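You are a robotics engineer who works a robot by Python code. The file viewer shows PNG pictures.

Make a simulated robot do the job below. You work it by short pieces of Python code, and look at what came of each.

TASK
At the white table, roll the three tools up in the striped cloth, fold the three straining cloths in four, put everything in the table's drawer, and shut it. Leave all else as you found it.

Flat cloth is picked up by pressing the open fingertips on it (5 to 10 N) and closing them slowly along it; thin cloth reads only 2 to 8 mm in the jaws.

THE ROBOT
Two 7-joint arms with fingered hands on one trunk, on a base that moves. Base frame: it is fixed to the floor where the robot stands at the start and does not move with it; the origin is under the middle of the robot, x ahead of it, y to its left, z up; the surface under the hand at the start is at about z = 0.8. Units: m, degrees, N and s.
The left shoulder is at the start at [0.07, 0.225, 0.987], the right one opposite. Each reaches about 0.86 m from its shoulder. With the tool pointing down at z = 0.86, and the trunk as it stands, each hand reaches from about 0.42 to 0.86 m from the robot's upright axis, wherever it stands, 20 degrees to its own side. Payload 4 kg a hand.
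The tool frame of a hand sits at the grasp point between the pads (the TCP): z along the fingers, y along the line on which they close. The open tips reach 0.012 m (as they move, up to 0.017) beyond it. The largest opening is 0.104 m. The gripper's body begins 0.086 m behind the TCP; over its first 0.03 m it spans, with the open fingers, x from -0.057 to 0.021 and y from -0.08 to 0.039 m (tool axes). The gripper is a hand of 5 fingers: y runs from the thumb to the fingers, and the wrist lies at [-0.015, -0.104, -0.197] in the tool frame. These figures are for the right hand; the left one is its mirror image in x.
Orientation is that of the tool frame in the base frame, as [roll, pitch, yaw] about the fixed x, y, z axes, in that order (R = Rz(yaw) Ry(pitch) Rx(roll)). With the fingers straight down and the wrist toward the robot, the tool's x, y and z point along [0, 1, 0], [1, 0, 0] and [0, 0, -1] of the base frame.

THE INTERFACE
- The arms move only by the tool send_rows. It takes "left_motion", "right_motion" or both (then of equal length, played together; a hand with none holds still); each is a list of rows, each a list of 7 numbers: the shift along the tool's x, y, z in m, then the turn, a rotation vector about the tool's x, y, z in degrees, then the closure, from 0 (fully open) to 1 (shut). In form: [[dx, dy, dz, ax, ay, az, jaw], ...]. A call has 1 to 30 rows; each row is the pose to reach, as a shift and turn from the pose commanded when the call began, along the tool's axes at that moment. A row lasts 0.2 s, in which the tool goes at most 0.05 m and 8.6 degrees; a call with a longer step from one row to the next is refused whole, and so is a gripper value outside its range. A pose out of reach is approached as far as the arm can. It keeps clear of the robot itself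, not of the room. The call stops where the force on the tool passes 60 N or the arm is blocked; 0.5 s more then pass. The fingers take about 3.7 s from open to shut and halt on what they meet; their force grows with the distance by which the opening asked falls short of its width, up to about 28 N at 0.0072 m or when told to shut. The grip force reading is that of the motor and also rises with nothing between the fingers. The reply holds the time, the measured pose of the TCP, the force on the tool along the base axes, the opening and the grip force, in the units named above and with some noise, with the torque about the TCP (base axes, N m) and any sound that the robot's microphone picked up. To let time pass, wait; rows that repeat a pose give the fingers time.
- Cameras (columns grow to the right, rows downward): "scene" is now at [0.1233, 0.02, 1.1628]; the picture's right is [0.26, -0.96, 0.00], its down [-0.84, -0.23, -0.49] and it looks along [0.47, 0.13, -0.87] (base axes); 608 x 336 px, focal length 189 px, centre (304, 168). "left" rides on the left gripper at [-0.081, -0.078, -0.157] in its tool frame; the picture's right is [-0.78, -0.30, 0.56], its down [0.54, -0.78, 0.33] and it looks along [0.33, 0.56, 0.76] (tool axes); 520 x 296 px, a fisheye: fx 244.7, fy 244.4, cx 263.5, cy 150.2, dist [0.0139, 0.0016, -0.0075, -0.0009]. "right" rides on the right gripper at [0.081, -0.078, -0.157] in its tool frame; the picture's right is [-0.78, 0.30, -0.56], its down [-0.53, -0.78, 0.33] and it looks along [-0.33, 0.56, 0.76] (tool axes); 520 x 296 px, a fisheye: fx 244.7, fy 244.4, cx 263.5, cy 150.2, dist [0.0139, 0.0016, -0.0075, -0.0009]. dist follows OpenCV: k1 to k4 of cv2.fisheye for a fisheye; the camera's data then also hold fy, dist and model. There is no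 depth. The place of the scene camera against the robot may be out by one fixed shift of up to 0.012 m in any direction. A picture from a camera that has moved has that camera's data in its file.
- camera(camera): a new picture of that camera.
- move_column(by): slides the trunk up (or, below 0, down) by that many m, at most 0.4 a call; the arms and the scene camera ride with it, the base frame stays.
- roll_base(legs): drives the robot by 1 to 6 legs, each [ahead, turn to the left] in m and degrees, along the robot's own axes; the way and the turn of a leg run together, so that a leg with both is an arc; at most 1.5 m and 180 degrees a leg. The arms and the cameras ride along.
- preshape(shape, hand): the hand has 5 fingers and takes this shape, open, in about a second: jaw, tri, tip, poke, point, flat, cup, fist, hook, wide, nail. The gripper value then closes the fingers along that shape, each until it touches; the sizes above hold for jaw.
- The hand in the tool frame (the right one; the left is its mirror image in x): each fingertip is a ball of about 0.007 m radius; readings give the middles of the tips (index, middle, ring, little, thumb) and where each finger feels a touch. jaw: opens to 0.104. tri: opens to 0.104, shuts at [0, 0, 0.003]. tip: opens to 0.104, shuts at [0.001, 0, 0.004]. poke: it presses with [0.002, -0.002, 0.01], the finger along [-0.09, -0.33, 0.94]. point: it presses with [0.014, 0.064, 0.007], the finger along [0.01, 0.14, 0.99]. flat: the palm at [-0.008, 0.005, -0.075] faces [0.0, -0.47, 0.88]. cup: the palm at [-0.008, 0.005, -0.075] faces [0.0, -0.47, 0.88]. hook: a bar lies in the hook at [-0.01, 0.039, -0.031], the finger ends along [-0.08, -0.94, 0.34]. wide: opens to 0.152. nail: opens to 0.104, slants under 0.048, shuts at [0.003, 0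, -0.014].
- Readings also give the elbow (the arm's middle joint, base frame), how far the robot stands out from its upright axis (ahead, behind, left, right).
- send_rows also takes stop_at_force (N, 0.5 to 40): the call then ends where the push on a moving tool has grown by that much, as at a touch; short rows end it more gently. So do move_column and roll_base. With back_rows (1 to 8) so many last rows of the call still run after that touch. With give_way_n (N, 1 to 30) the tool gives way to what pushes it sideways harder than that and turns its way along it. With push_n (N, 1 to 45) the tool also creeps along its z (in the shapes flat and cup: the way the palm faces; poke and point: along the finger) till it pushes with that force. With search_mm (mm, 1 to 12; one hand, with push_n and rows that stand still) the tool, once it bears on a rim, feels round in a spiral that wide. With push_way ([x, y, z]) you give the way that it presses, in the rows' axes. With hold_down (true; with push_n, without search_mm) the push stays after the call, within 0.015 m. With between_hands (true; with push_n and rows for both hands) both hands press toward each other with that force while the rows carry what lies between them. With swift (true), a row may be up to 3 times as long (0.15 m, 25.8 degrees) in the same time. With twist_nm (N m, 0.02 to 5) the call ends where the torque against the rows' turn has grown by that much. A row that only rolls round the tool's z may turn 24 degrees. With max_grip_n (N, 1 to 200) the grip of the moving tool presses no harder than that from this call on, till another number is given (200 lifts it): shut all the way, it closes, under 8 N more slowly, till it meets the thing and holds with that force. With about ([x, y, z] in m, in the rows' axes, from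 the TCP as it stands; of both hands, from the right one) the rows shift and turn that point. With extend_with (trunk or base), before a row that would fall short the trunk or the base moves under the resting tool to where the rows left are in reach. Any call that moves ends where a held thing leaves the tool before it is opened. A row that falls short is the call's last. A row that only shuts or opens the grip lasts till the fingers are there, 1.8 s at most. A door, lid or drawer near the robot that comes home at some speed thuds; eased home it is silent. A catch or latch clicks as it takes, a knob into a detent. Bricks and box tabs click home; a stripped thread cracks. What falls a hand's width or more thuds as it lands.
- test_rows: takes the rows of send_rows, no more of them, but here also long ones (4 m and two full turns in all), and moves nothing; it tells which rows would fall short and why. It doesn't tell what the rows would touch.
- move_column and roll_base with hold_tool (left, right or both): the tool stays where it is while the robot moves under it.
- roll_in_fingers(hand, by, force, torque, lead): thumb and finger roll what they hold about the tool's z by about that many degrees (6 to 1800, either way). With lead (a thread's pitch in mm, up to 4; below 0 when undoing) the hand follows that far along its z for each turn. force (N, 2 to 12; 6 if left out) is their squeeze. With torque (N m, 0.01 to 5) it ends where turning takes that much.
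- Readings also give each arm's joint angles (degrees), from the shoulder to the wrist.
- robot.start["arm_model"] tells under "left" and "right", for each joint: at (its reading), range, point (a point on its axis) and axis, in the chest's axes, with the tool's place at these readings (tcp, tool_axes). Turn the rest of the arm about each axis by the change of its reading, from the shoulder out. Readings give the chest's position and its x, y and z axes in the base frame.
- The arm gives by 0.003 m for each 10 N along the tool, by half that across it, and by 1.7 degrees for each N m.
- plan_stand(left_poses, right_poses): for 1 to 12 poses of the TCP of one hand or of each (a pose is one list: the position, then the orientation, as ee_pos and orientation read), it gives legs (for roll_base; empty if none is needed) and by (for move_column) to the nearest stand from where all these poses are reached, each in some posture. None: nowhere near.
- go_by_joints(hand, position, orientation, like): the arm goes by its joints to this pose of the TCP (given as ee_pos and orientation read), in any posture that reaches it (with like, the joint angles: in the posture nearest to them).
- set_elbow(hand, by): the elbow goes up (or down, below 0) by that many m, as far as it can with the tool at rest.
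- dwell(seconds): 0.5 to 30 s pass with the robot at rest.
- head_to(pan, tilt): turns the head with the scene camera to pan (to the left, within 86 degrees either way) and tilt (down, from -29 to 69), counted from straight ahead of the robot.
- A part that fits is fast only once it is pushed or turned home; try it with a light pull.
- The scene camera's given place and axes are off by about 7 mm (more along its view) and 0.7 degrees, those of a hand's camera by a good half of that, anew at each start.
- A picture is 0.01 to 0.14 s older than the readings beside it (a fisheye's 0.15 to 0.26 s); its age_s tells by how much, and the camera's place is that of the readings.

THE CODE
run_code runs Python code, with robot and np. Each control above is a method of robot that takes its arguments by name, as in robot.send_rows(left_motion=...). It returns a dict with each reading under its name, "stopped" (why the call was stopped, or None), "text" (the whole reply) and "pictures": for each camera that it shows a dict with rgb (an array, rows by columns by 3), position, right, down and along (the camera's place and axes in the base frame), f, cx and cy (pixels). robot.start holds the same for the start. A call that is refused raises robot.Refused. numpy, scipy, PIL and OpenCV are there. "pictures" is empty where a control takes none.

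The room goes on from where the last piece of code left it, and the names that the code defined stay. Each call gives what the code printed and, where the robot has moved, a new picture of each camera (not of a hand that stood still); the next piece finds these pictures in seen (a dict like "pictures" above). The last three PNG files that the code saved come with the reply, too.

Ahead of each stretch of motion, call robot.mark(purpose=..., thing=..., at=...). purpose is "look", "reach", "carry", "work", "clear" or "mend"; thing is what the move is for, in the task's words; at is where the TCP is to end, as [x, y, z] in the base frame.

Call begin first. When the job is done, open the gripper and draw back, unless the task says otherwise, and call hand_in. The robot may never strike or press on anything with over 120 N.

Request:
begin()

```text
The code runs in /workdir/runs/start0.
t: 0.0
left_ee_pos: [0.5316, 0.3133, 0.9007]
left_orientation: [180.0, 0.1, 90.0]
left_wrist_force: [0.0, 0.0, 0.0]
left_torque: [0.0, 0.0, 0.0]
left_opening: 0.1036
left_grasp_force: 0.1
left_shape: jaw
left_fingertips: [[-0.0064, 0.0579, 0.003], [0.0111, 0.0594, 0.0036], [0.028, 0.0601, 0.0005], [0.0434, 0.0575, -0.0193], [0.0005, -0.0587, 0.0023]]
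left_joint angles: [62.6, 58.1, -33.0, 112.8, 62.3, -97.7, 36.9]
left_elbow: [0.241, 0.499, 0.917]
right_ee_pos: [0.5966, -0.1201, 0.9181]
right_orientation: [180.0, 0.1, 90.0]
right_wrist_force: [0.0, 0.0, 0.0]
right_torque: [0.0, 0.0, 0.0]
right_opening: 0.1036
right_grasp_force: 0.0
right_shape: jaw
right_fingertips: [[0.007, 0.0575, 0.0027], [-0.0113, 0.0591, 0.0047], [-0.0282, 0.0589, 0.0], [-0.0421, 0.0562, -0.019], [-0.0006, -0.0582, 0.0026]]
right_joint angles: [87.1, 31.5, -62.9, 98.0, -122.6, 97.3, -123.8]
right_elbow: [0.361, -0.382, 0.981]
trunk travel left (down, up): [-0.482, 0.458]
robot x, y, heading: [0.0021, 0.0006, -0.0]
stands out: [0.67, 0.27, 0.58, 0.46]
chest position: [0.0002, 0.0001, 0.9868]
chest axes: [[1.0, 0.0, -0.0002], [0.0, 1.0, -0.0001], [0.0002, 0.0001, 1.0]]
head pan, tilt: [15.2, 60.7]
at 0 s; pictures: scene, right, left
```

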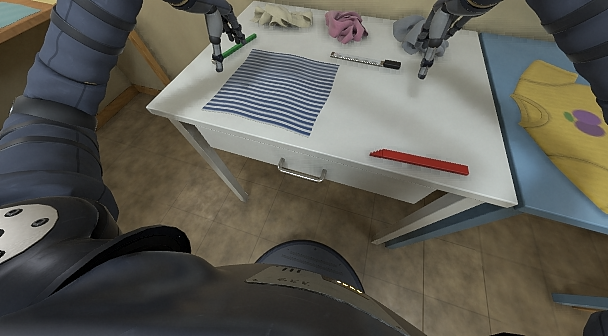

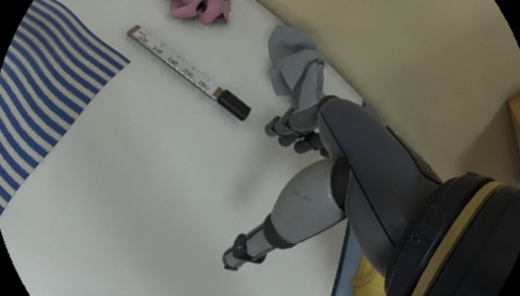

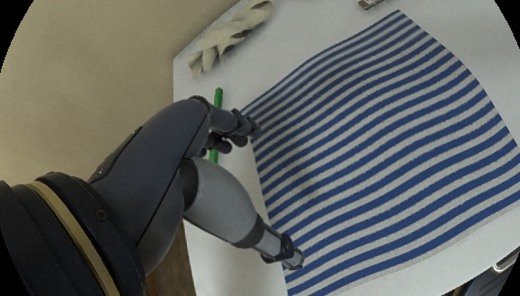

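```python
import numpy as np, cv2
from PIL import Image
s=robot.start
print(s.keys())
for k,v in s['pictures'].items():
    print(k,{a:b for a,b in v.items() if a!='rgb'}, v['rgb'].shape)
print(s['arm_model'])
def save(p,name,scale=3,box=None):
    im=p['rgb'] if isinstance(p,dict) else p
    if box: im=im[box[1]:box[3],box[0]:box[2]]
    im=cv2.resize(np.ascontiguousarray(im),None,fx=scale,fy=scale,interpolation=cv2.INTER_CUBIC)
    Image.fromarray(im).save(name)
save(s['pictures']['scene'],'a.png',3)
save(s['pictures']['left'],'b.png',3)
save(s['pictures']['right'],'c.png',3)
```

```text
dict_keys(['stopped', 'text', 't', 'left_ee_pos', 'left_orientation', 'left_wrist_force', 'left_torque', 'left_opening', 'left_grasp_force', 'left_shape', 'left_fingertips', 'left_joint angles', 'left_elbow', 'right_ee_pos', 'right_orientation', 'right_wrist_force', 'right_torque', 'right_opening', 'right_grasp_force', 'right_shape', 'right_fingertips', 'right_joint angles', 'right_elbow', 'trunk travel left (down, up)', 'robot x, y, heading', 'stands out', 'chest position', 'chest axes', 'head pan, tilt', 'pictures', 'arm_model'])
scene {'position': array([0.1233, 0.02  , 1.1628]), 'right': array([ 0.2624, -0.965 ,  0.    ]), 'down': array([-0.8417, -0.2289, -0.489 ]), 'along': array([ 0.4719,  0.1283, -0.8723]), 'f': 188.6, 'cx': 304.0, 'cy': 168.0, 'age_s': 0.016} (336, 608, 3)
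right {'position': array([ 0.5181, -0.039 ,  1.0757]), 'right': array([ 0.296 , -0.7761,  0.5568]), 'down': array([-0.7764, -0.535 , -0.333 ]), 'along': array([ 0.5564, -0.3338, -0.761 ]), 'f': 244.7, 'cx': 263.5, 'cy': 150.2, 'fy': 244.4, 'dist': array([ 0.0139,  0.0016, -0.0075, -0.0009]), 'model': 'fisheye', 'age_s': 0.208} (296, 520, 3)
left {'position': array([0.4536, 0.2342, 1.0576]), 'right': array([-0.2948, -0.7764, -0.5571]), 'down': array([-0.7767,  0.5343, -0.3334]), 'along': array([ 0.5565,  0.3345, -0.7606]), 'f': 244.7, 'cx': 263.5, 'cy': 150.2, 'fy': 244.4, 'dist': array([ 0.0139,  0.0016, -0.0075, -0.0009]), 'model': 'fisheye', 'age_s': 0.217} (296, 520, 3)
{'left': {'at': [62.65, 58.08, -33.04, 112.77, 62.34, -97.68, 36.88], 'range': [[-66.0, 170.0], [-23.0, 147.0], [-147.0, 147.0], [2.0, 144.0], [-164.0, 164.0], [-115.0, 115.0], [-172.0, 172.0]], 'point': [[0.0698, 0.1549, 0.0001], [0.0698, 0.2249, 0.0001], [0.1163, 0.3089, -0.0239], [0.2407, 0.4992, -0.0694], [0.3104, 0.4537, -0.0117], [0.4268, 0.3284, 0.1115], [0.4599, 0.3284, 0.0676]], 'axis': [[0.0, -1.0, -0.0001], [0.4593, -0.0001, 0.8883], [-0.4697, -0.8488, 0.2428], [0.3816, -0.4432, -0.8111], [-0.5522, 0.5943, -0.5846], [-0.4794, -0.8001, -0.3606], [-0.6021, 0.0009, 0.7984]], 'slides': [False, False, False, False, False, False, False], 'tcp': [0.5313, 0.3132, -0.0857], 'tool_axes': [[0.0003, 1.0, -0.001], [1.0, -0.0003, 0.0004], [0.0004, -0.001, -1.0]]}, 'right': {'at': [87.08, 31.52, -62.93, 98.01, -122.63, 97.3, -123.79], 'range': [[-66.0, 170.0], [-23.0, 147.0], [-147.0, 147.0], [2.0, 144.0], [-164.0, 164.0], [-115.0, 115.0], [-172.0, 172.0]], 'point': [[0.0698, -0.1551, 0.0001], [0.0698, -0.2251, 0.0001], [0.1541, -0.2768, -0.0042], [0.3605, -0.3824, -0.0056], [0.4149, -0.3089, 0.0377], [0.4918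, -0.1351, 0.1289], [0.5249, -0.1351, 0.085]], 'axis': [[0.0, -1.0, -0.0001], [-0.0507, 0.0001, -0.9987], [0.8514, -0.5227, -0.0433], [-0.1925, -0.3881, 0.9013], [0.3646, 0.8245, 0.4328], [-0.6635, 0.5561, -0.5005], [0.6017, -0.001, -0.7987]], 'slides': [False, False, False, False, False, False, False], 'tcp': [0.5962, -0.1203, -0.0684], 'tool_axes': [[0.0006, 1.0, -0.0008], [1.0, -0.0006, -0.0001], [-0.0001, -0.0008, -1.0]]}}
at 0 s; pictures: a.png, b.png, c.png
```

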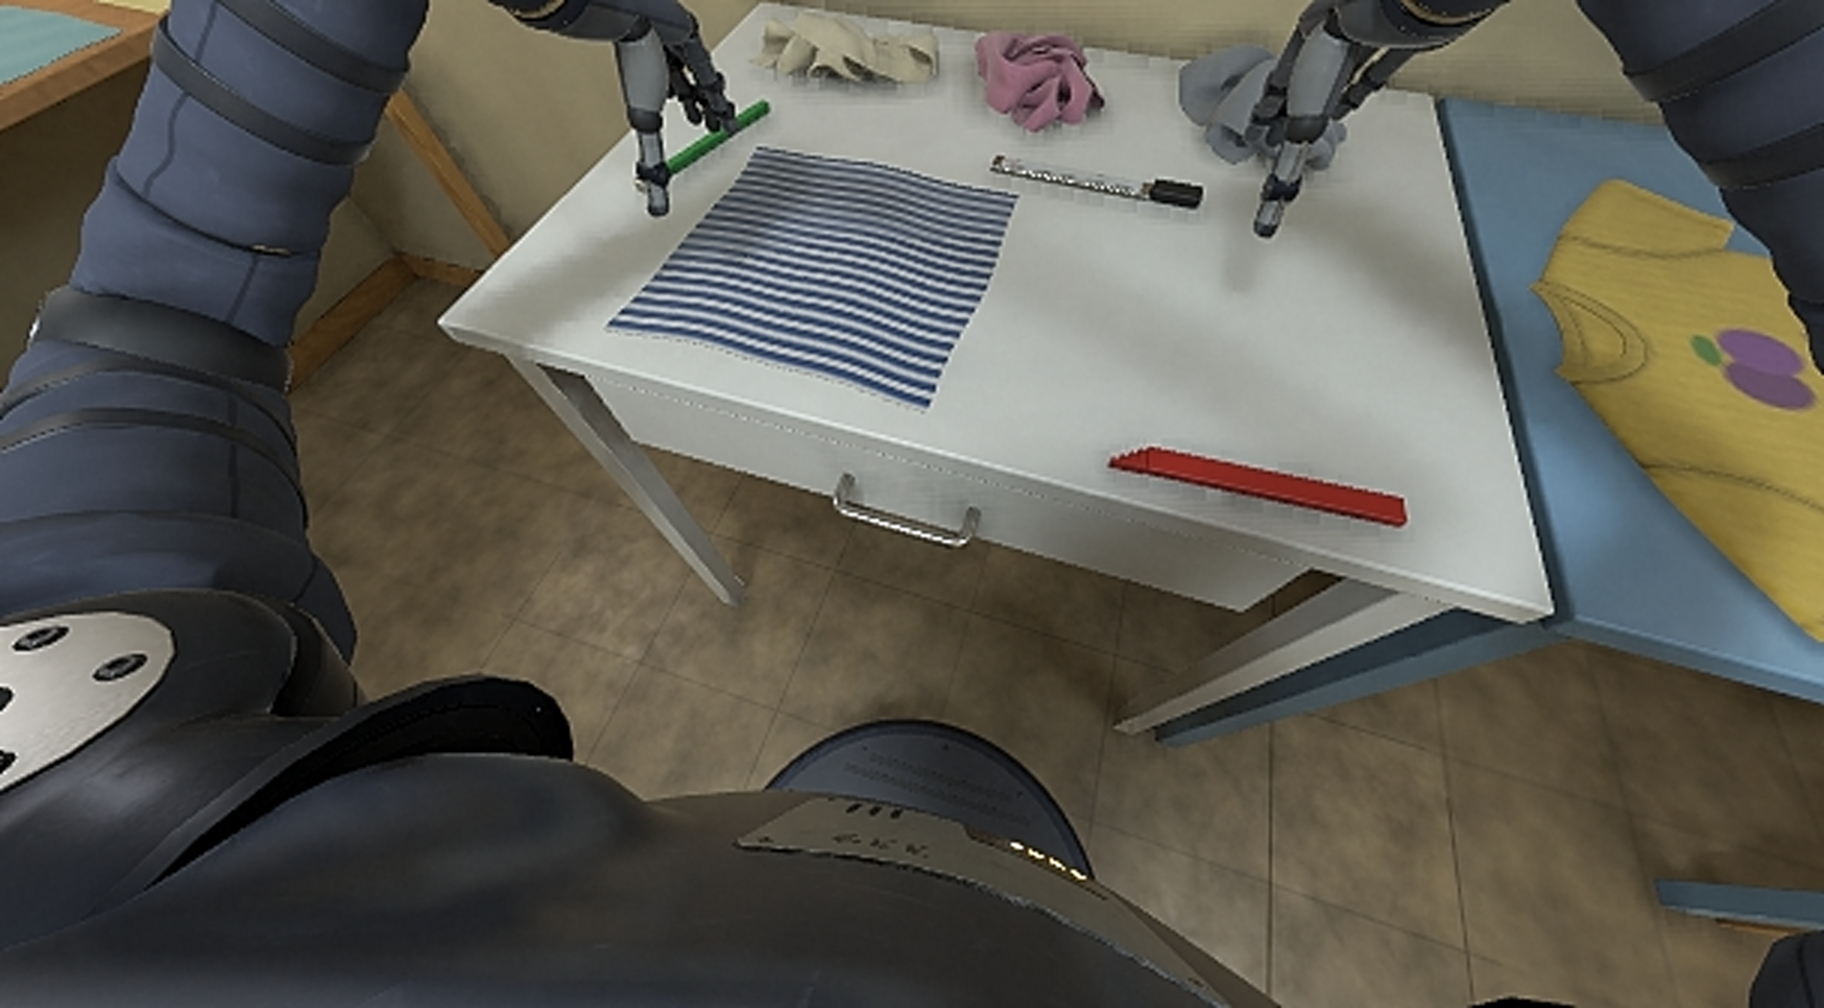

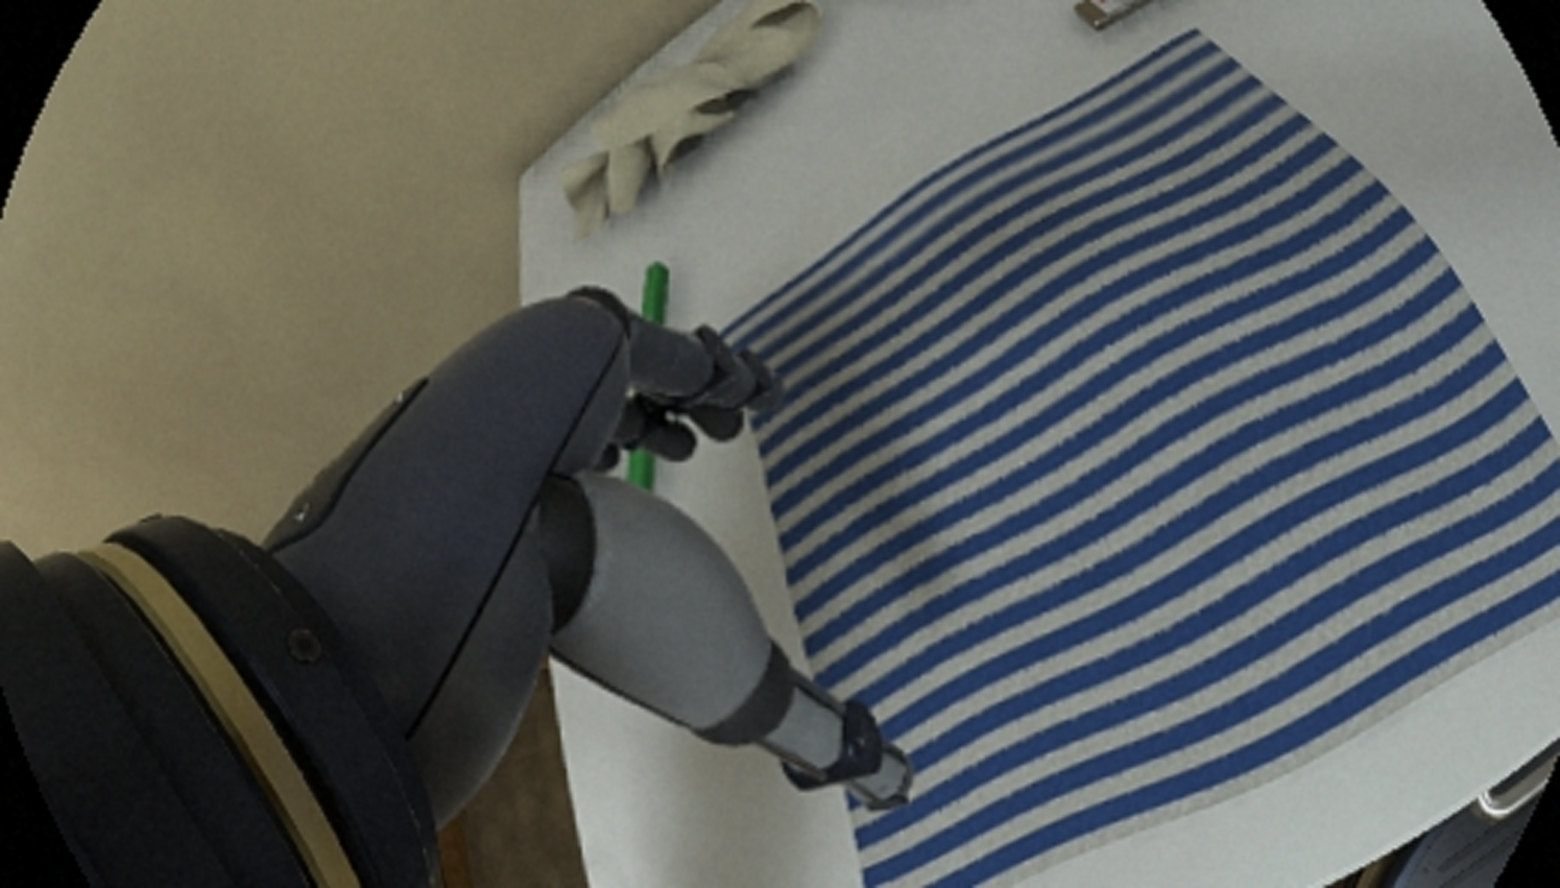

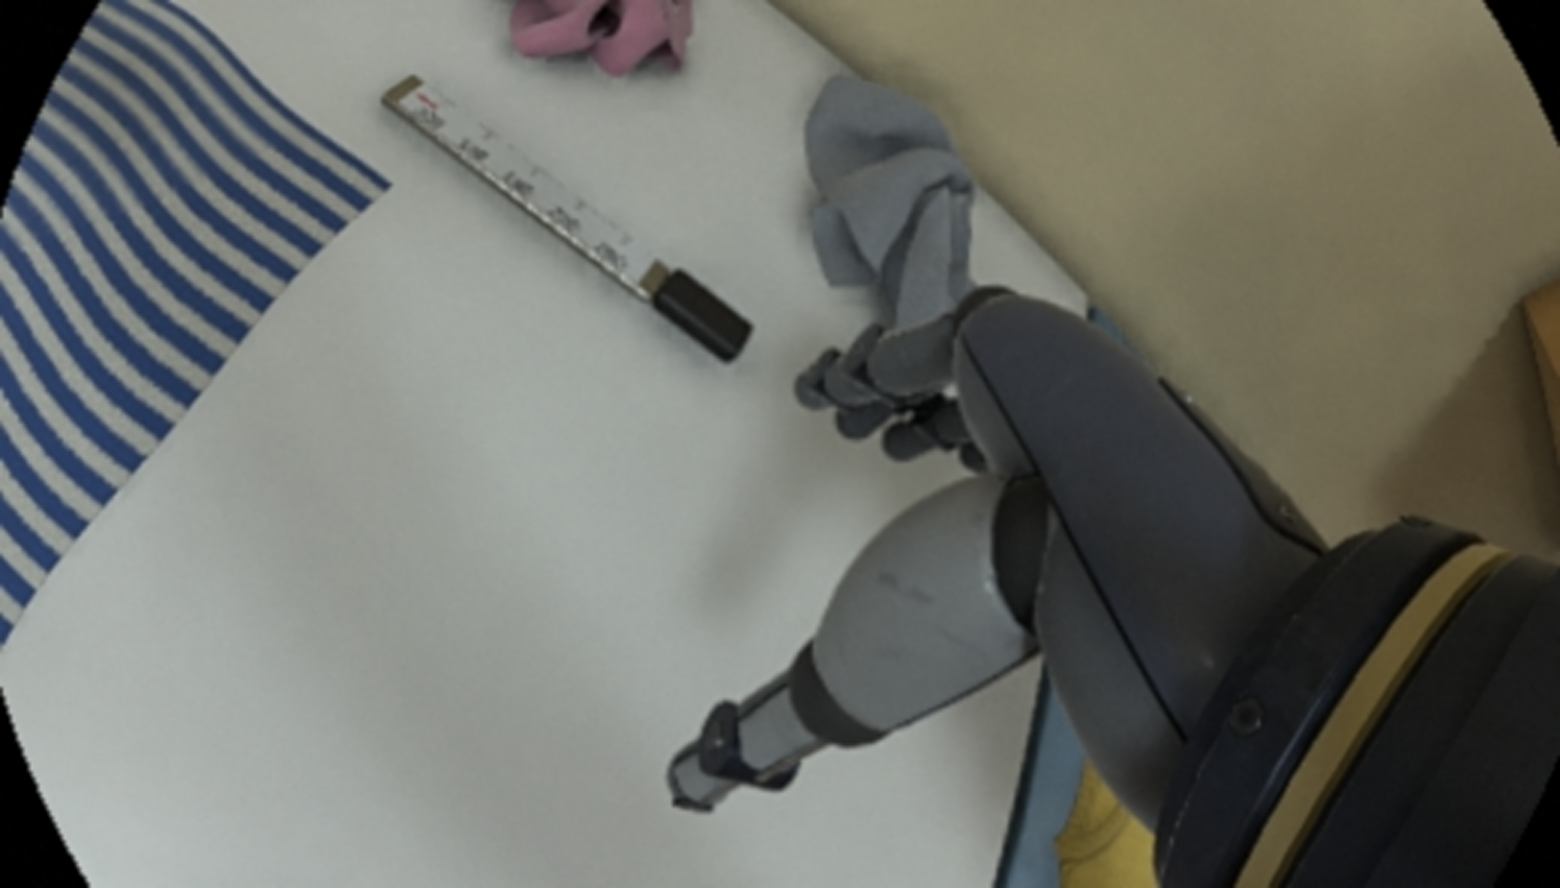

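```python
from scipy.spatial.transform import Rotation as Rot
def proj(p,P):
    P=np.asarray(P,float); d=P-p['position']
    x=d@p['right']; y=d@p['down']; z=d@p['along']
    if p.get('model')=='fisheye':
        r=np.hypot(x,y); th=np.arctan2(r,z); k=p['dist']
        td=th*(1+k[0]*th**2+k[1]*th**4+k[2]*th**6+k[3]*th**8)
        sc=td/np.maximum(r,1e-9)
        u=p['cx']+p['f']*x*sc; v=p['cy']+p['fy']*y*sc
        bad=th>1.3
    else:
        u=p['cx']+p['f']*x/z; v=p['cy']+p['f']*y/z; bad=z<=0.01
    u=np.where(bad,-1e4,u); v=np.where(bad,-1e4,v)
    return np.stack([u,v],-1)
def ray(p,u,v):
    if p.get('model')=='fisheye':
        a=(u-p['cx'])/p['f']; b=(v-p['cy'])/p['fy']; td=np.hypot(a,b); th=td; k=p['dist']
        for _ in range(20):
            th=td/(1+k[0]*th**2+k[1]*th**4+k[2]*th**6+k[3]*th**8)
        s_=np.sin(th)/max(td,1e-9)
        d=a*s_*p['right']+b*s_*p['down']+np.cos(th)*p['along']
    else:
        d=(u-p['cx'])/p['f']*p['right']+(v-p['cy'])/p['f']*p['down']+p['along']
    return d/np.linalg.norm(d)
def onz(p,u,v,z=0.8):
    d=ray(p,u,v); t=(z-p['position'][2])/d[2]; return p['position']+t*d
def tri(obs):
    A=np.zeros((3,3));b=np.zeros(3)
    for p,u,v in obs:
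        d=ray(p,u,v); M=np.eye(3)-np.outer(d,d); A+=M;b+=M@p['position']
    X=np.linalg.solve(A,b)
    return X,[float(np.linalg.norm(np.cross(X-p['position'],ray(p,u,v)))) for p,u,v in obs]
def top(p,name=None,z=0.8,xr=(0.25,0.9),yr=(-0.45,0.65),res=0.00075,grid=0.05,marks=()):
    xs=np.arange(xr[1],xr[0],-res); ys=np.arange(yr[1],yr[0],-res)
    X,Y=np.meshgrid(xs,ys,indexing='ij')
    uv=proj(p,np.stack([X,Y,np.full_like(X,z)],-1)).astype(np.float32)
    im=cv2.remap(np.ascontiguousarray(p['rgb']),uv[...,0],uv[...,1],cv2.INTER_CUBIC)
    if name:
        o=im.copy()
        if grid:
            ov=o.copy()
            for x in np.arange(np.ceil(xr[0]/grid)*grid,xr[1],grid):
                r=int(round((xr[1]-x)/res)); cv2.line(ov,(0,r),(o.shape[1],r),(255,255,0),1)
            for y in np.arange(np.ceil(yr[0]/grid)*grid,yr[1],grid):
                c=int(round((yr[1]-y)/res)); cv2.line(ov,(c,0),(c,o.shape[0]),(255,255,0),1)
            o=cv2.addWeighted(o,0.72,ov,0.28,0)
            for x in np.arange(np.ceil(xr[0]/grid)*grid,xr[1],grid):
                r=int(round((xr[1]-x)/res)); cv2.putText(o,'%.2f'%x,(2,r-2),cv2.FONT_HERSHEY_SIMPLEX,0.45,(255,0,0),1)
            for y in np.arange(np.ceil(yr[0]/grid)*grid,yr[1],grid):
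                c=int(round((yr[1]-y)/res)); cv2.putText(o,'%.2f'%y,(c+2,12),cv2.FONT_HERSHEY_SIMPLEX,0.45,(255,0,0),1)
        for m in marks:
            cv2.circle(o,(int(round((yr[1]-m[1])/res)),int(round((xr[1]-m[0])/res))),4,(255,0,255),1)
        Image.fromarray(o).save(name)
    return im
P0=s['pictures']
top(P0['scene'],'a.png'); top(P0['left'],'b.png'); top(P0['right'],'c.png')
# striped far right corner in three cameras
print(tri([(P0['scene'],1018/3-.33,196/3-.33),(P0['left'],1196/3-.33,29/3-.33),(P0['right'],391/3-.33,185/3-.33)]))
print(tri([(P0['left'],1196/3-.33,29/3-.33),(P0['right'],391/3-.33,185/3-.33)]))
```

```text
(array([0.71148422, 0.06624487, 0.8025006 ]), [0.003040045281894996, 0.0007193430077723524, 0.0030103040271502062])
(array([0.71012017, 0.06743243, 0.80583674]), [0.0009780058954392567, 0.0009780058954391626])
at 0 s; pictures: a.png, b.png, c.png
```

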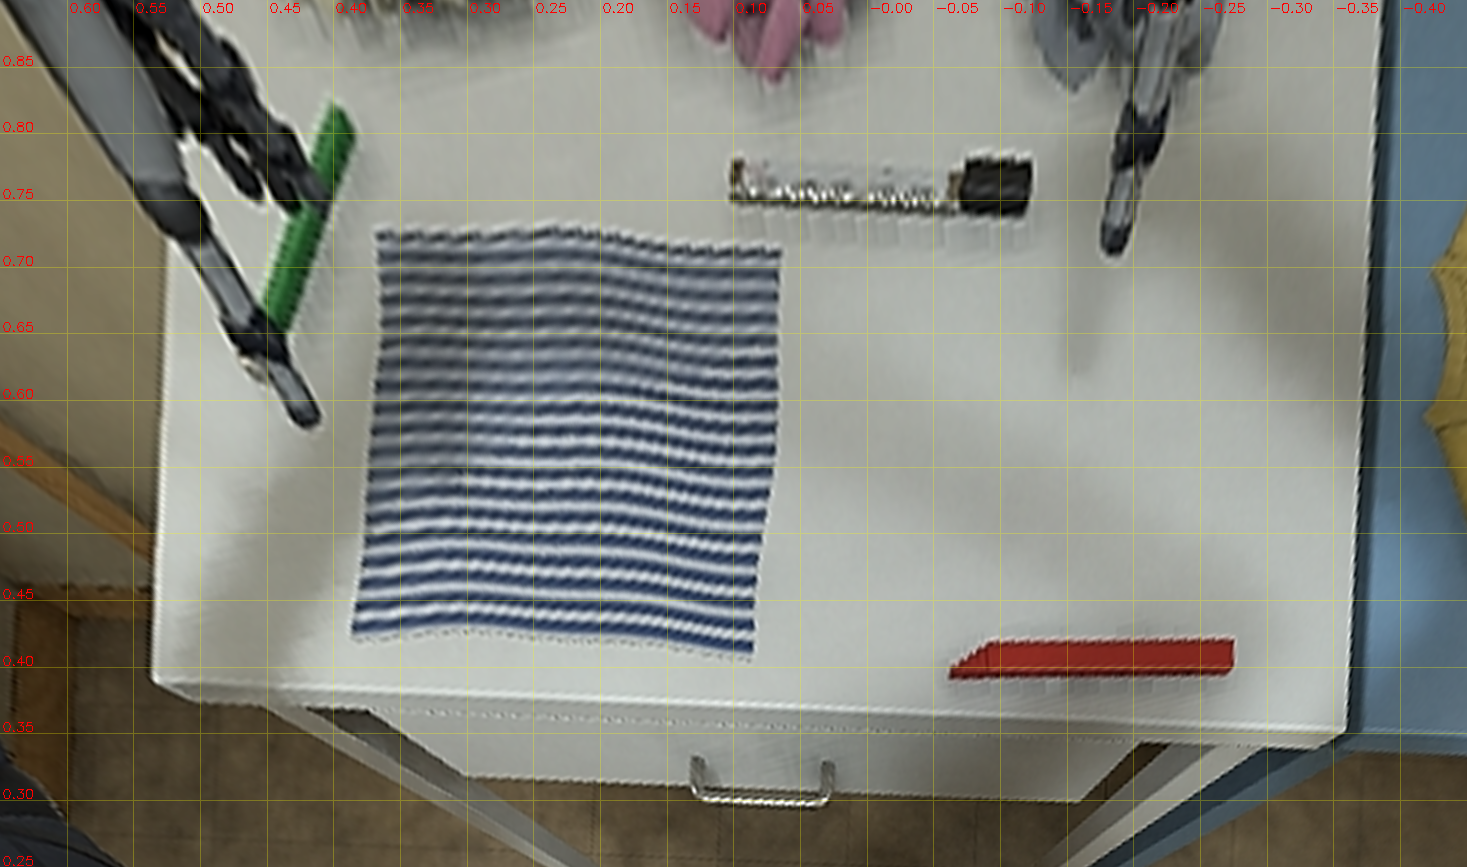

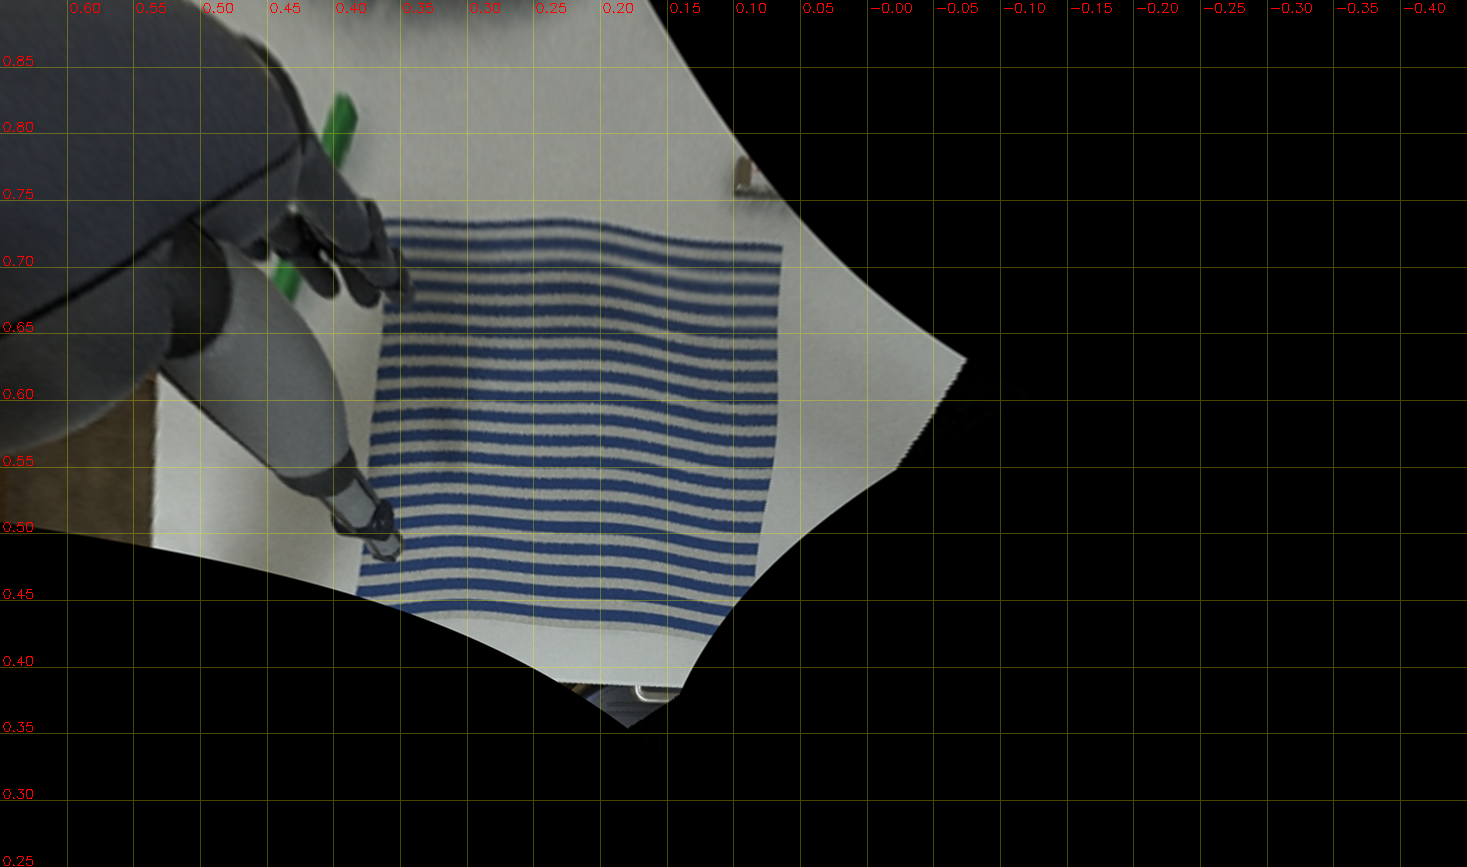

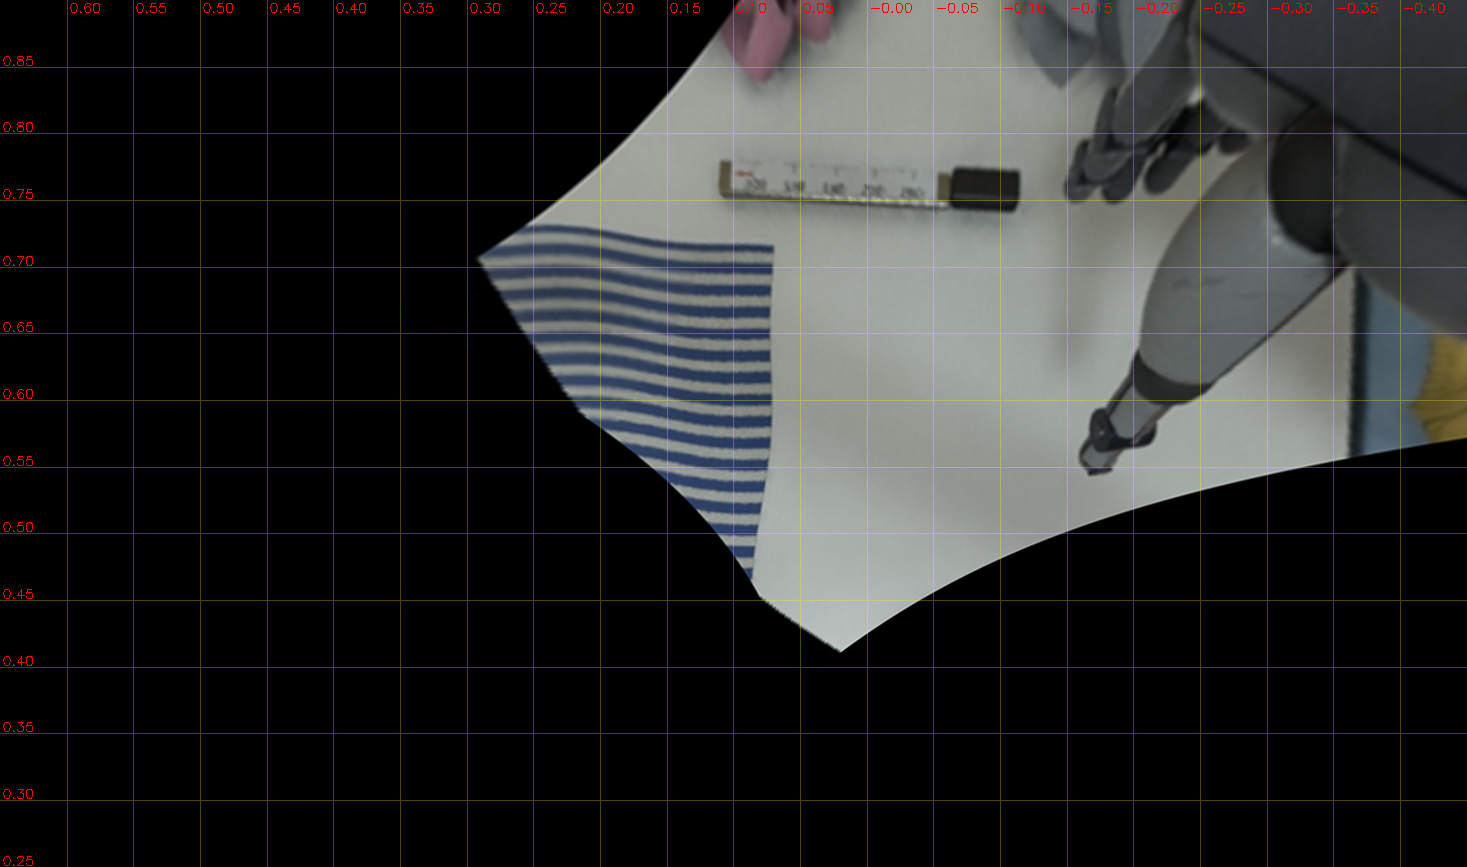

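```python
# average several still pictures to lower the grain
def snap(cam,n=3):
    ps=[robot.camera(camera=cam)['pictures'][cam] for _ in range(n)]
    p=dict(ps[-1]); p['rgb']=np.clip(np.mean([q['rgb'].astype(float) for q in ps],0)+.5,0,255).astype(np.uint8); return p
S=snap('scene',4)
save(S,'a.png',6,(200,0,460,100))
save(S,'b.png',6,(260,120,520,230))
top(S,'c.png',xr=(0.3,1.1),yr=(-0.45,0.65))
print([m for m in dir(robot) if not m.startswith('_')])
```

```text
['Refused', 'start']
at 0 s; pictures: a.png, b.png, c.png
```

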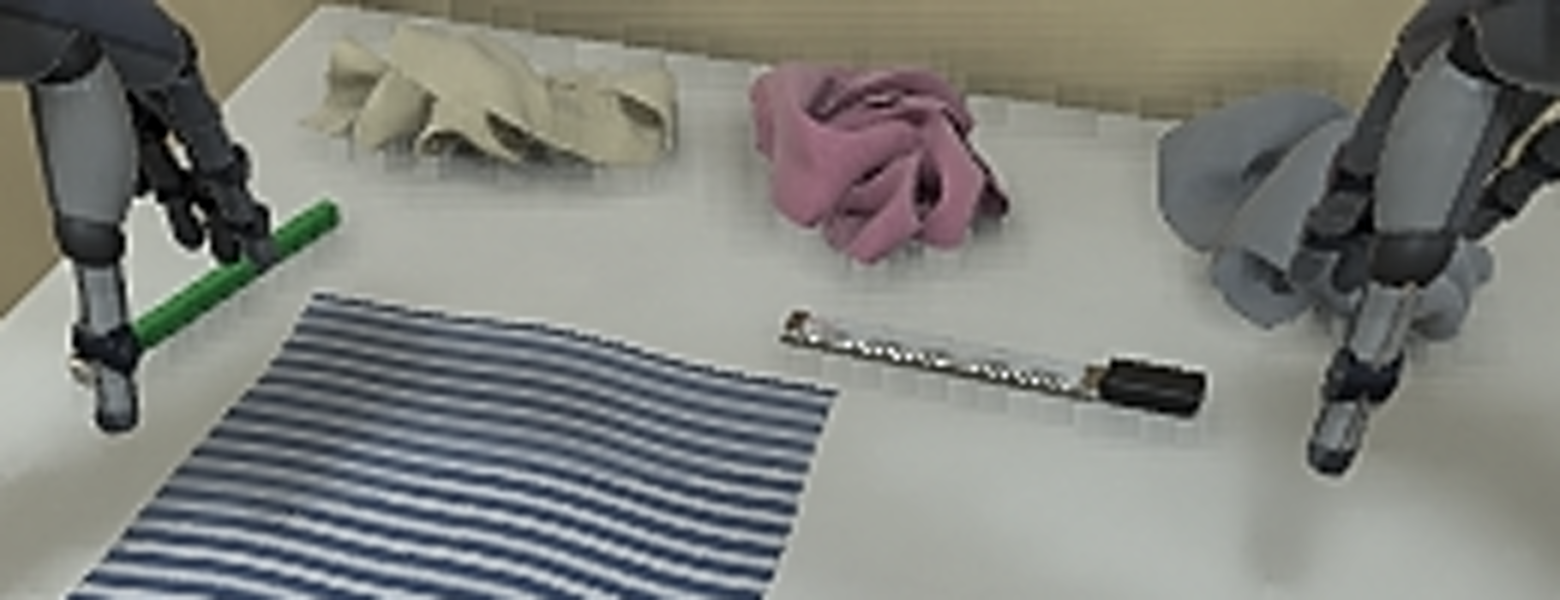

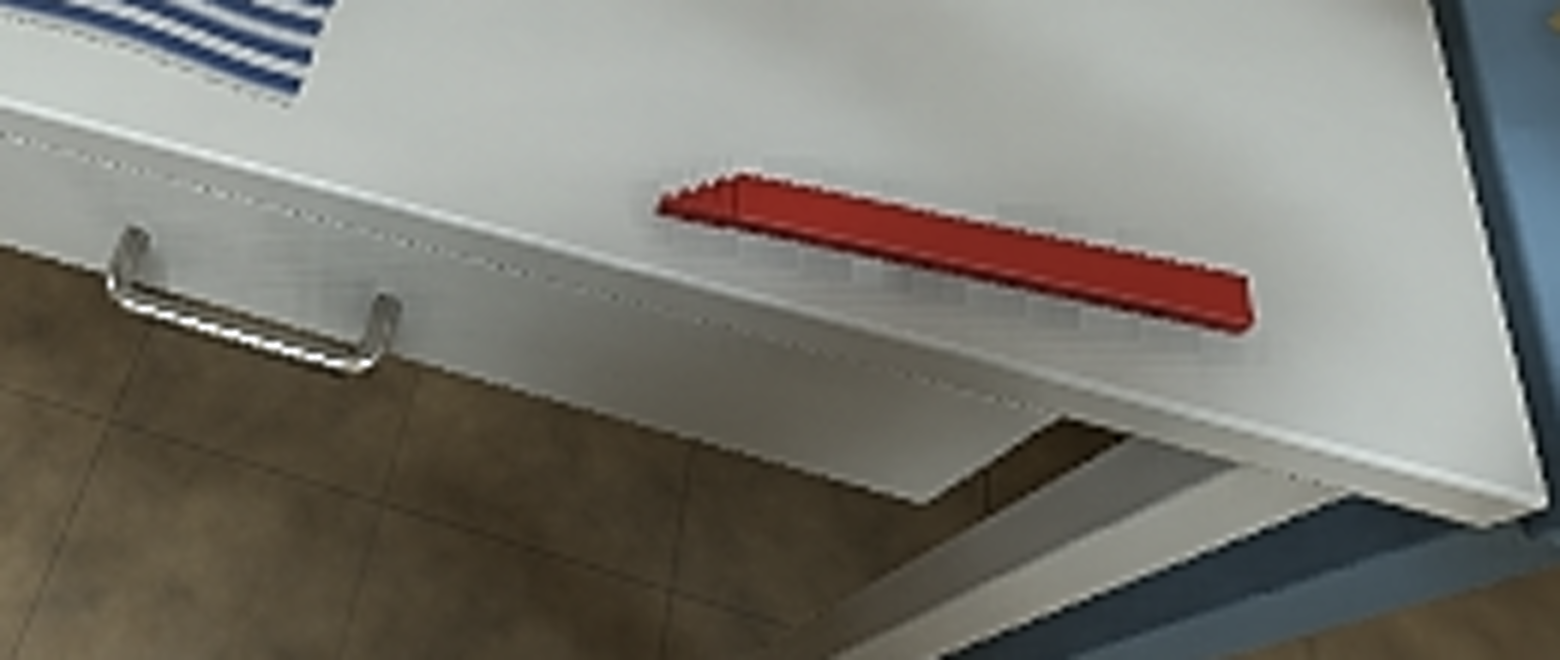

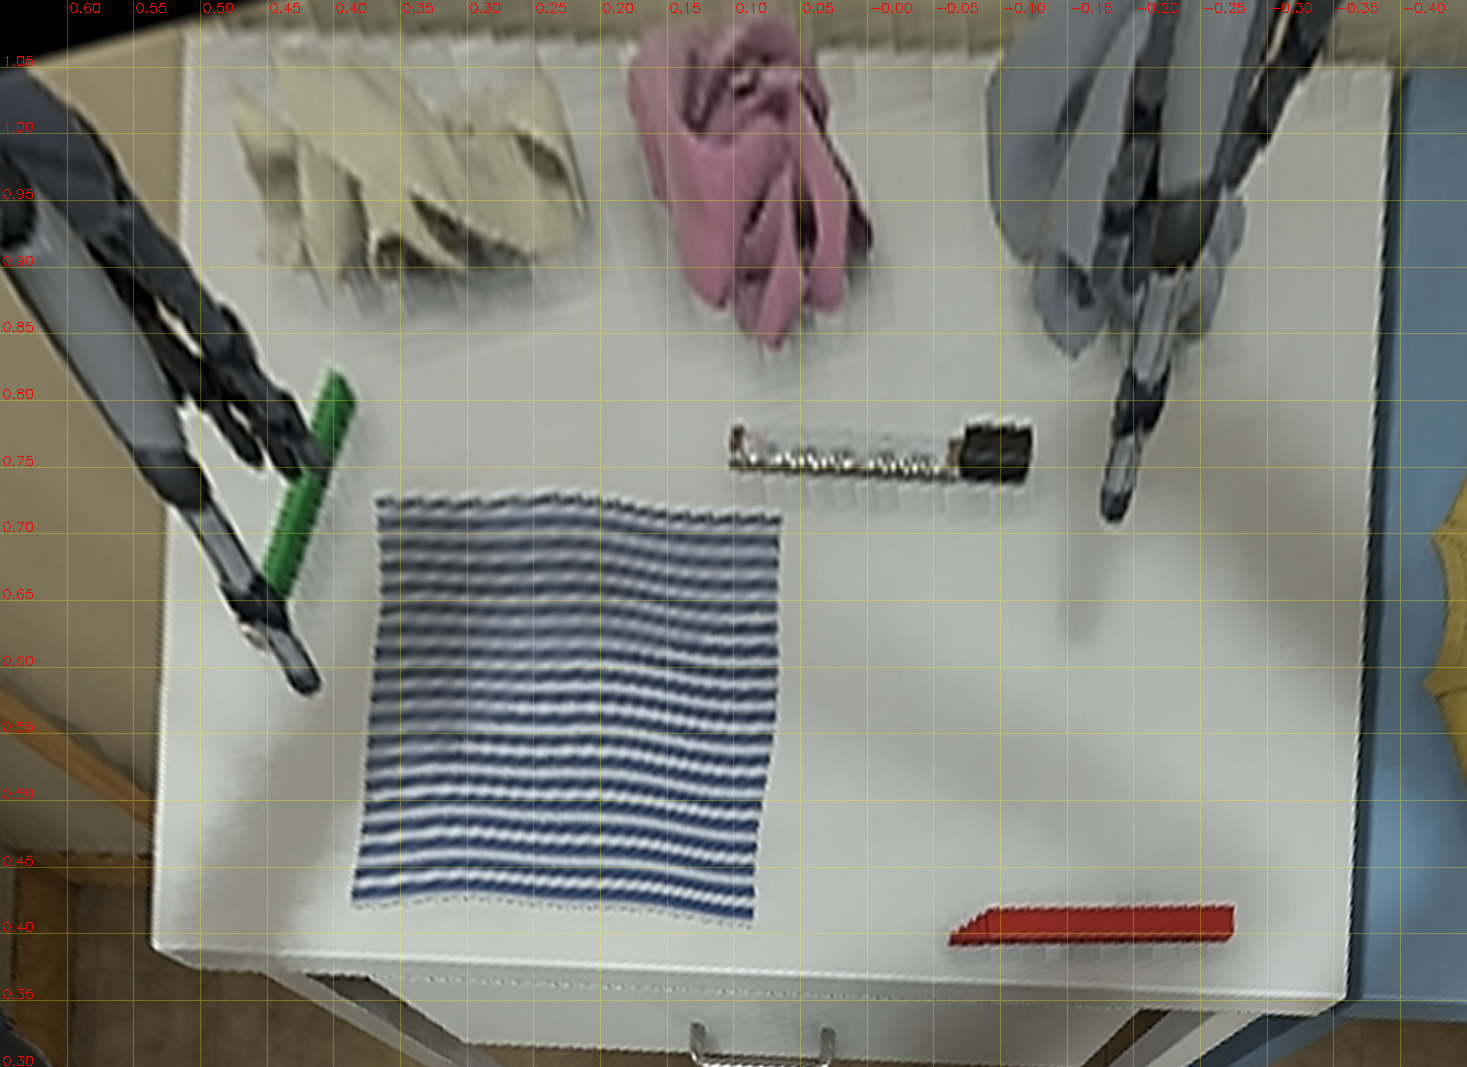

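```python
from scipy.optimize import least_squares
from scipy.spatial.transform import Slerp
from scipy.interpolate import PchipInterpolator, CubicSpline
AM=s['arm_model']
ST={'r':s}
def fk(h,q):
    m=AM[h]; R=np.eye(3); t=np.zeros(3); pts=[]
    for i in range(7):
        p=np.array(m['point'][i]); a=np.array(m['axis'][i]); a=a/np.linalg.norm(a)
        pts.append(R@p+t)
        Ri=Rot.from_rotvec(a*np.radians(q[i]-m['at'][i])).as_matrix()
        t=t+R@(p-Ri@p); R=R@Ri
    return R@np.array(m['tcp'])+t, R@np.array(m['tool_axes']).T, np.array(pts)
R0=Rot.from_euler('xyz',[180,0,90],degrees=True)
def ori(yaw=0,tilt=0,lean=0):
    # yaw about base z; tilt>0: wrist goes toward the fingers' side; lean>0: wrist goes to the right
    return Rot.from_euler('z',yaw,degrees=True)*Rot.from_euler('y',tilt,degrees=True)*Rot.from_euler('x',lean,degrees=True)*R0
def ik(h,pos,R,chest=(0,0,0.987),head=0,q0=None):
    Rc=Rot.from_euler('z',head,degrees=True)
    pc=Rc.inv().apply(np.array(pos)-np.array(chest)); Rt=(Rc.inv()*R).as_matrix()
    q0=np.array(ST['r'][h+'_joint angles'] if q0 is None else q0,float); rg=np.array(AM[h]['range'])
    q0=np.clip(q0,rg[:,0]+1.1,rg[:,1]-1.1)
    def f(q):
        p,Rm,_=fk(h,q)
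        return np.r_[(p-pc)*1000,np.degrees(Rot.from_matrix(Rm@Rt.T).as_rotvec())*3,(q-q0)*0.01]
    r=least_squares(f,q0,bounds=(rg[:,0]+1,rg[:,1]-1),max_nfev=60)
    p,Rm,pts=fk(h,r.x)
    return r.x,np.linalg.norm(r.fun[:3]),np.linalg.norm(r.fun[3:6])/3,Rc.apply(pts)+np.array(chest)
np.set_printoptions(precision=3,suppress=True,linewidth=160)
for chest in [(0,0,0.987),(0,0,1.1),(0.1,0,1.1)]:
  print('chest',chest)
  for h,y in (('left',0.29),('right',0.16)):
    for t in (-40,0,50):
        q,e,a,pts=ik(h,[0.51,y,0.815],ori(0,t),chest)
        print(h,t,q.round(0),round(e,1),round(a,1),'elbow',pts[3],'wrist',pts[5])
```

```text
chest (0, 0, 0.987)
left -40 [ 26.  80. -44. 139.  -7. -55.  87.] 0.0 0.0 elbow [0.113 0.548 0.932] wrist [0.303 0.305 0.899]
left 0 [ 49.  62. -36. 122.  55. -88.  44.] 0.0 0.0 elbow [0.207 0.51  0.89 ] wrist [0.406 0.305 1.012]
left 50 [  81.   43.  -69.   75.   87. -114.   32.] 0.0 0.0 elbow [0.321 0.438 0.956] wrist [0.594 0.305 1.022]
right -40 [  91.  -11. -106.   99. -163.  106.  -69.] 0.0 0.0 elbow [ 0.389 -0.141  0.986] wrist [0.303 0.145 0.899]
right 0 [  82.   -8.  -77.   85. -137.  101.  -97.] 0.0 0.0 elbow [ 0.391 -0.158  0.945] wrist [0.406 0.145 1.012]
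right 50 [  94.  -22.  -90.   27.  -77.   99. -130.] 4.2 1.8 elbow [ 0.368 -0.083  1.007] wrist [0.587 0.137 1.023]
chest (0, 0, 1.1)
left -40 [-14.  42.  -7. 128. -13. -38.  52.] 0.1 0.0 elbow [0.029 0.445 0.857] wrist [0.303 0.305 0.899]
left 0 [ 35.  62. -41. 120.  42. -73.  48.] 0.0 0.0 elbow [0.176 0.511 0.973] wrist [0.406 0.305 1.012]
left 50 [  59.   38.  -49.   74.   66. -113.   26.] 0.0 0.0 elbow [0.308 0.415 0.971] wrist [0.594 0.305 1.022]
right -40 [  85.  -18. -123.   90. -163.  100.  -54.] 0.0 0.0 elbow [ 0.377 -0.108  1.064] wrist [0.303 0.145 0.899]
right 0 [  70.   -7.  -84.   83. -148.   93.  -95.] 0.0 0.0 elbow [ 0.376 -0.163  0.991] wrist [0.406 0.145 1.012]
right 50 [  82.  -22.  -90.   26.  -87.   91. -131.] 5.3 2.3 elbow [ 0.365 -0.083  1.056] wrist [0.584 0.135 1.024]
chest (0.1, 0, 1.1)
left -40 [ 17.  84. -72. 141. -49. -65. 113.] 0.0 0.0 elbow [0.191 0.551 1.051] wrist [0.303 0.305 0.899]
left 0 [ 31.  81. -50. 139.  38. -65.  65.] 0.0 0.0 elbow [0.216 0.548 1.049] wrist [0.406 0.305 1.012]
left 50 [  48.   52.  -46.  101.   75. -112.   40.] 0.0 0.0 elbow [0.34  0.474 0.965] wrist [0.594 0.305 1.022]
right -40 [  83.  -22. -123.  101. -162.  114.  -50.] 3.2 2.1 elbow [ 0.465 -0.086  1.051] wrist [0.309 0.139 0.904]
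right 0 [  66.   -8.  -88.   99. -150.  106.  -84.] 0.0 0.0 elbow [ 0.467 -0.157  0.971] wrist [0.406 0.145 1.012]
right 50 [  67.  -13.  -71.   62. -109.  104. -109.] 0.0 0.0 elbow [ 0.465 -0.135  0.981] wrist [0.594 0.145 1.022]
at 0 s; pictures: none, as the robot has not moved
```

```python
JAW={'left':0.0,'right':0.0}
def upd(r):
    if 'left_ee_pos' in r: ST['r']=r
    return r
def pose(h):
    r=ST['r']; return np.array(r[h+'_ee_pos'],float), Rot.from_euler('xyz',r[h+'_orientation'],degrees=True)
def ytl(R):
    return (R*R0.inv()).as_euler('ZYX',degrees=True)
def show(r=None,hs=('left','right')):
    r=r or ST['r']
    print('t',r['t'],'stopped',r['stopped'])
    for h in hs:
        print(' ',h,np.array(r[h+'_ee_pos']).round(4).tolist(),'ytl',ytl(Rot.from_euler('xyz',r[h+'_orientation'],degrees=True)).round(1),'F',r[h+'_wrist_force'],'open',r[h+'_opening'],'grip',r[h+'_grasp_force'],'q',np.round(r[h+'_joint angles']).astype(int).tolist())
def extra(r):
    keys=('left_','right_','t:','trunk travel','robot x','stands out','chest ','head pan')
    for l in r['text'].split('\n'):
        if l.strip() and not l.startswith(keys): print('   >',l)
        elif 'touch' in l: print('   >',l)
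def jw(o): return float(np.clip(1-o/0.104,0,1))
def plan(wps,v=0.04,w=7.0,jv=None,n=None):
    # wps: {hand:[(pos,Rot|None,jaw|None),...]} the same count for both hands -> {hand:[(pos,Rot,jaw) per row]}
    K={}
    for h,l in wps.items():
        p,R=pose(h); j=JAW[h]; k=[(p,R,j)]
        for a in l:
            a=list(a)+[None]*(3-len(a))
            k.append((k[-1][0] if a[0] is None else np.array(a[0],float), k[-1][1] if a[1] is None else a[1], k[-1][2] if a[2] is None else a[2]))
        K[h]=k
    m=len(next(iter(K.values())))
    d=[]
    for i in range(m-1):
        d.append(max(max(np.linalg.norm(k[i+1][0]-k[i][0])/v,np.degrees((k[i+1][1]*k[i][1].inv()).magnitude())/w,(abs(k[i+1][2]-k[i][2])/jv if jv else 0),0.3) for k in K.values()))
    T=np.r_[0,np.cumsum(d)]
    N=n or int(np.ceil(T[-1]*1.15+0.5))
    while True:
        u=np.arange(1,N+1)/N
        a=min(0.5,2.0/N)  # ease in and out
        vm=1/(1-a); sfun=np.where(u<a,vm*u**2/(2*a),np.where(u>1-a,1-vm*(1-u)**2/(2*a),vm*(u-a/2)))
        ts=np.clip(sfun*T[-1],0,T[-1]); out={}; ok=True
        for h,k in K.items():
            P=PchipInterpolator(T,np.array([a_[0] for a_ in k]))(ts)
            Rs=Slerp(T,Rot.concatenate([a_[1] for a_ in k]))(ts)
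            J=np.interp(ts,T,[a_[2] for a_ in k])
            out[h]=[(P[i],Rs[i],float(J[i])) for i in range(N)]
            pp,pr=k[0][0],k[0][1]
            for p_,r_,_ in out[h]:
                if np.linalg.norm(p_-pp)>0.048 or np.degrees((r_*pr.inv()).magnitude())>8.3: ok=False
                pp,pr=p_,r_
        if ok: return out
        N+=1
def torows(h,tr):
    p,R=pose(h)
    return [[*map(float,R.inv().apply(a[0]-p)),*map(float,np.degrees((R.inv()*a[1]).as_rotvec())),float(np.clip(a[2],0,1))] for a in tr]
PICS=[]
def play(tr,quiet=False,**kw):
    N=len(next(iter(tr.values()))); nc=int(np.ceil(N/30)); per=int(np.ceil(N/nc))
    for i in range(0,N,per):
        args={h+'_motion':torows(h,t[i:i+per]) for h,t in tr.items()}
        r=upd(robot.send_rows(**args,**kw))
        for h,t in tr.items(): JAW[h]=t[i:i+per][-1][2]
        if r['stopped']: break
    if not quiet: show(r,list(tr.keys())); extra(r)
    return r
def go(left=None,right=None,v=0.04,w=7.0,jv=None,n=None,hold=0,quiet=False,**kw):
    wps={h:l for h,l in (('left',left),('right',right)) if l is not None}
    tr=plan(wps,v,w,jv,n)
    for h in tr: tr[h]+= [tr[h][-1]]*hold
    return play(tr,quiet,**kw)
def test(left=None,right=None):
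    args={h+'_motion':torows(h,[(np.array(a[0],float),a[1],0) for a in l]) for h,l in (('left',left),('right',right)) if l is not None}
    print(robot.test_rows(**args)['text'])
def still(h,n,j=None):
    j=JAW[h] if j is None else j; JAW[h]=j
    return [[0,0,0,0,0,0,float(j)]]*n
def mark(purpose,thing,at): robot.mark(purpose=purpose,thing=thing,at=[float(x) for x in at])
def shape(h,sh):
    r=upd(robot.preshape(shape=sh,hand=h)); JAW[h]=0.0; return r
def tips(h,r=None):
    r=r or ST['r']; R=Rot.from_euler('xyz',r[h+'_orientation'],degrees=True)
    return R.apply(np.array(r[h+'_fingertips']))+np.array(r[h+'_ee_pos'])
test(right=[([0.41,-0.171,0.86],ori(0)),([0.41,-0.171,0.80],ori(0)),([0.46,0.0,0.88],ori(0)),([0.505,0.235,0.81],ori(-2))])
mark('reach','red tool',[0.41,-0.171,0.80])
shape('right','nail')
r=go(right=[([0.412,-0.171,0.855],ori(0),jw(0.038))],n=10)
print(r['text'])
```

```text
every row is in reach
right fingertips at the last pose, as now bent (base frame): [[0.563, 0.239, 0.808], [0.564, 0.222, 0.807], [0.563, 0.205, 0.81], [0.56, 0.19, 0.829], [0.446, 0.237, 0.809]]
t 3.4 stopped None
  right [0.4118, -0.1705, 0.8548] ytl [-0.1  0.   0. ] F [2.2, 1.3, 0.4] open 0.0389 grip 0.1 q [77, 53, -60, 142, -117, 104, -102]
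   > right joints allow a turn about the tool's z of: [300.0, -50.0]
t: 3.4
left_ee_pos: [0.5318, 0.3134, 0.9005]
left_orientation: [180.0, 0.1, 90.0]
left_wrist_force: [0.0, 0.0, 0.0]
left_torque: [0.01, 0.0, 0.0]
left_opening: 0.1036
left_grasp_force: 0.0
left_shape: jaw
left_fingertips: [[-0.0064, 0.0579, 0.003], [0.0111, 0.0594, 0.0036], [0.028, 0.0601, 0.0005], [0.0434, 0.0575, -0.0193], [0.0005, -0.0587, 0.0023]]
left_joint angles: [62.6, 58.1, -33.0, 112.7, 62.3, -97.7, 36.9]
left_elbow: [0.241, 0.499, 0.917]
right_ee_pos: [0.4118, -0.1705, 0.8548]
right_orientation: [180.0, 0.0, 89.9]
right_wrist_force: [2.2, 1.3, 0.4]
right_torque: [-0.22, 0.41, 0.13]
right_opening: 0.0389
right_grasp_force: 0.1
right_shape: nail
right_fingertips: [[0.0019, 0.0257, -0.0145], [-0.0082, -0.0037, -0.0481], [-0.024, -0.0067, -0.0563], [-0.0362, -0.0078, -0.0616], [0.0016, -0.0249, -0.0151]]
right_joint angles: [77.3, 52.9, -59.5, 141.6, -117.0, 103.9, -102.5]
right_elbow: [0.28, -0.478, 0.95]
right joints allow a turn about the tool's z of: [300.0, -50.0]
trunk travel left (down, up): [-0.482, 0.458]
robot x, y, heading: [0.0021, 0.0006, -0.0]
stands out: [0.61, 0.27, 0.58, 0.55]
chest position: [0.0002, 0.0001, 0.9868]
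chest axes: [[1.0, 0.0, -0.0002], [0.0, 1.0, -0.0001], [0.0002, 0.0001, 1.0]]
head pan, tilt: [15.2, 60.7]
at 3 s; pictures: scene, right
```

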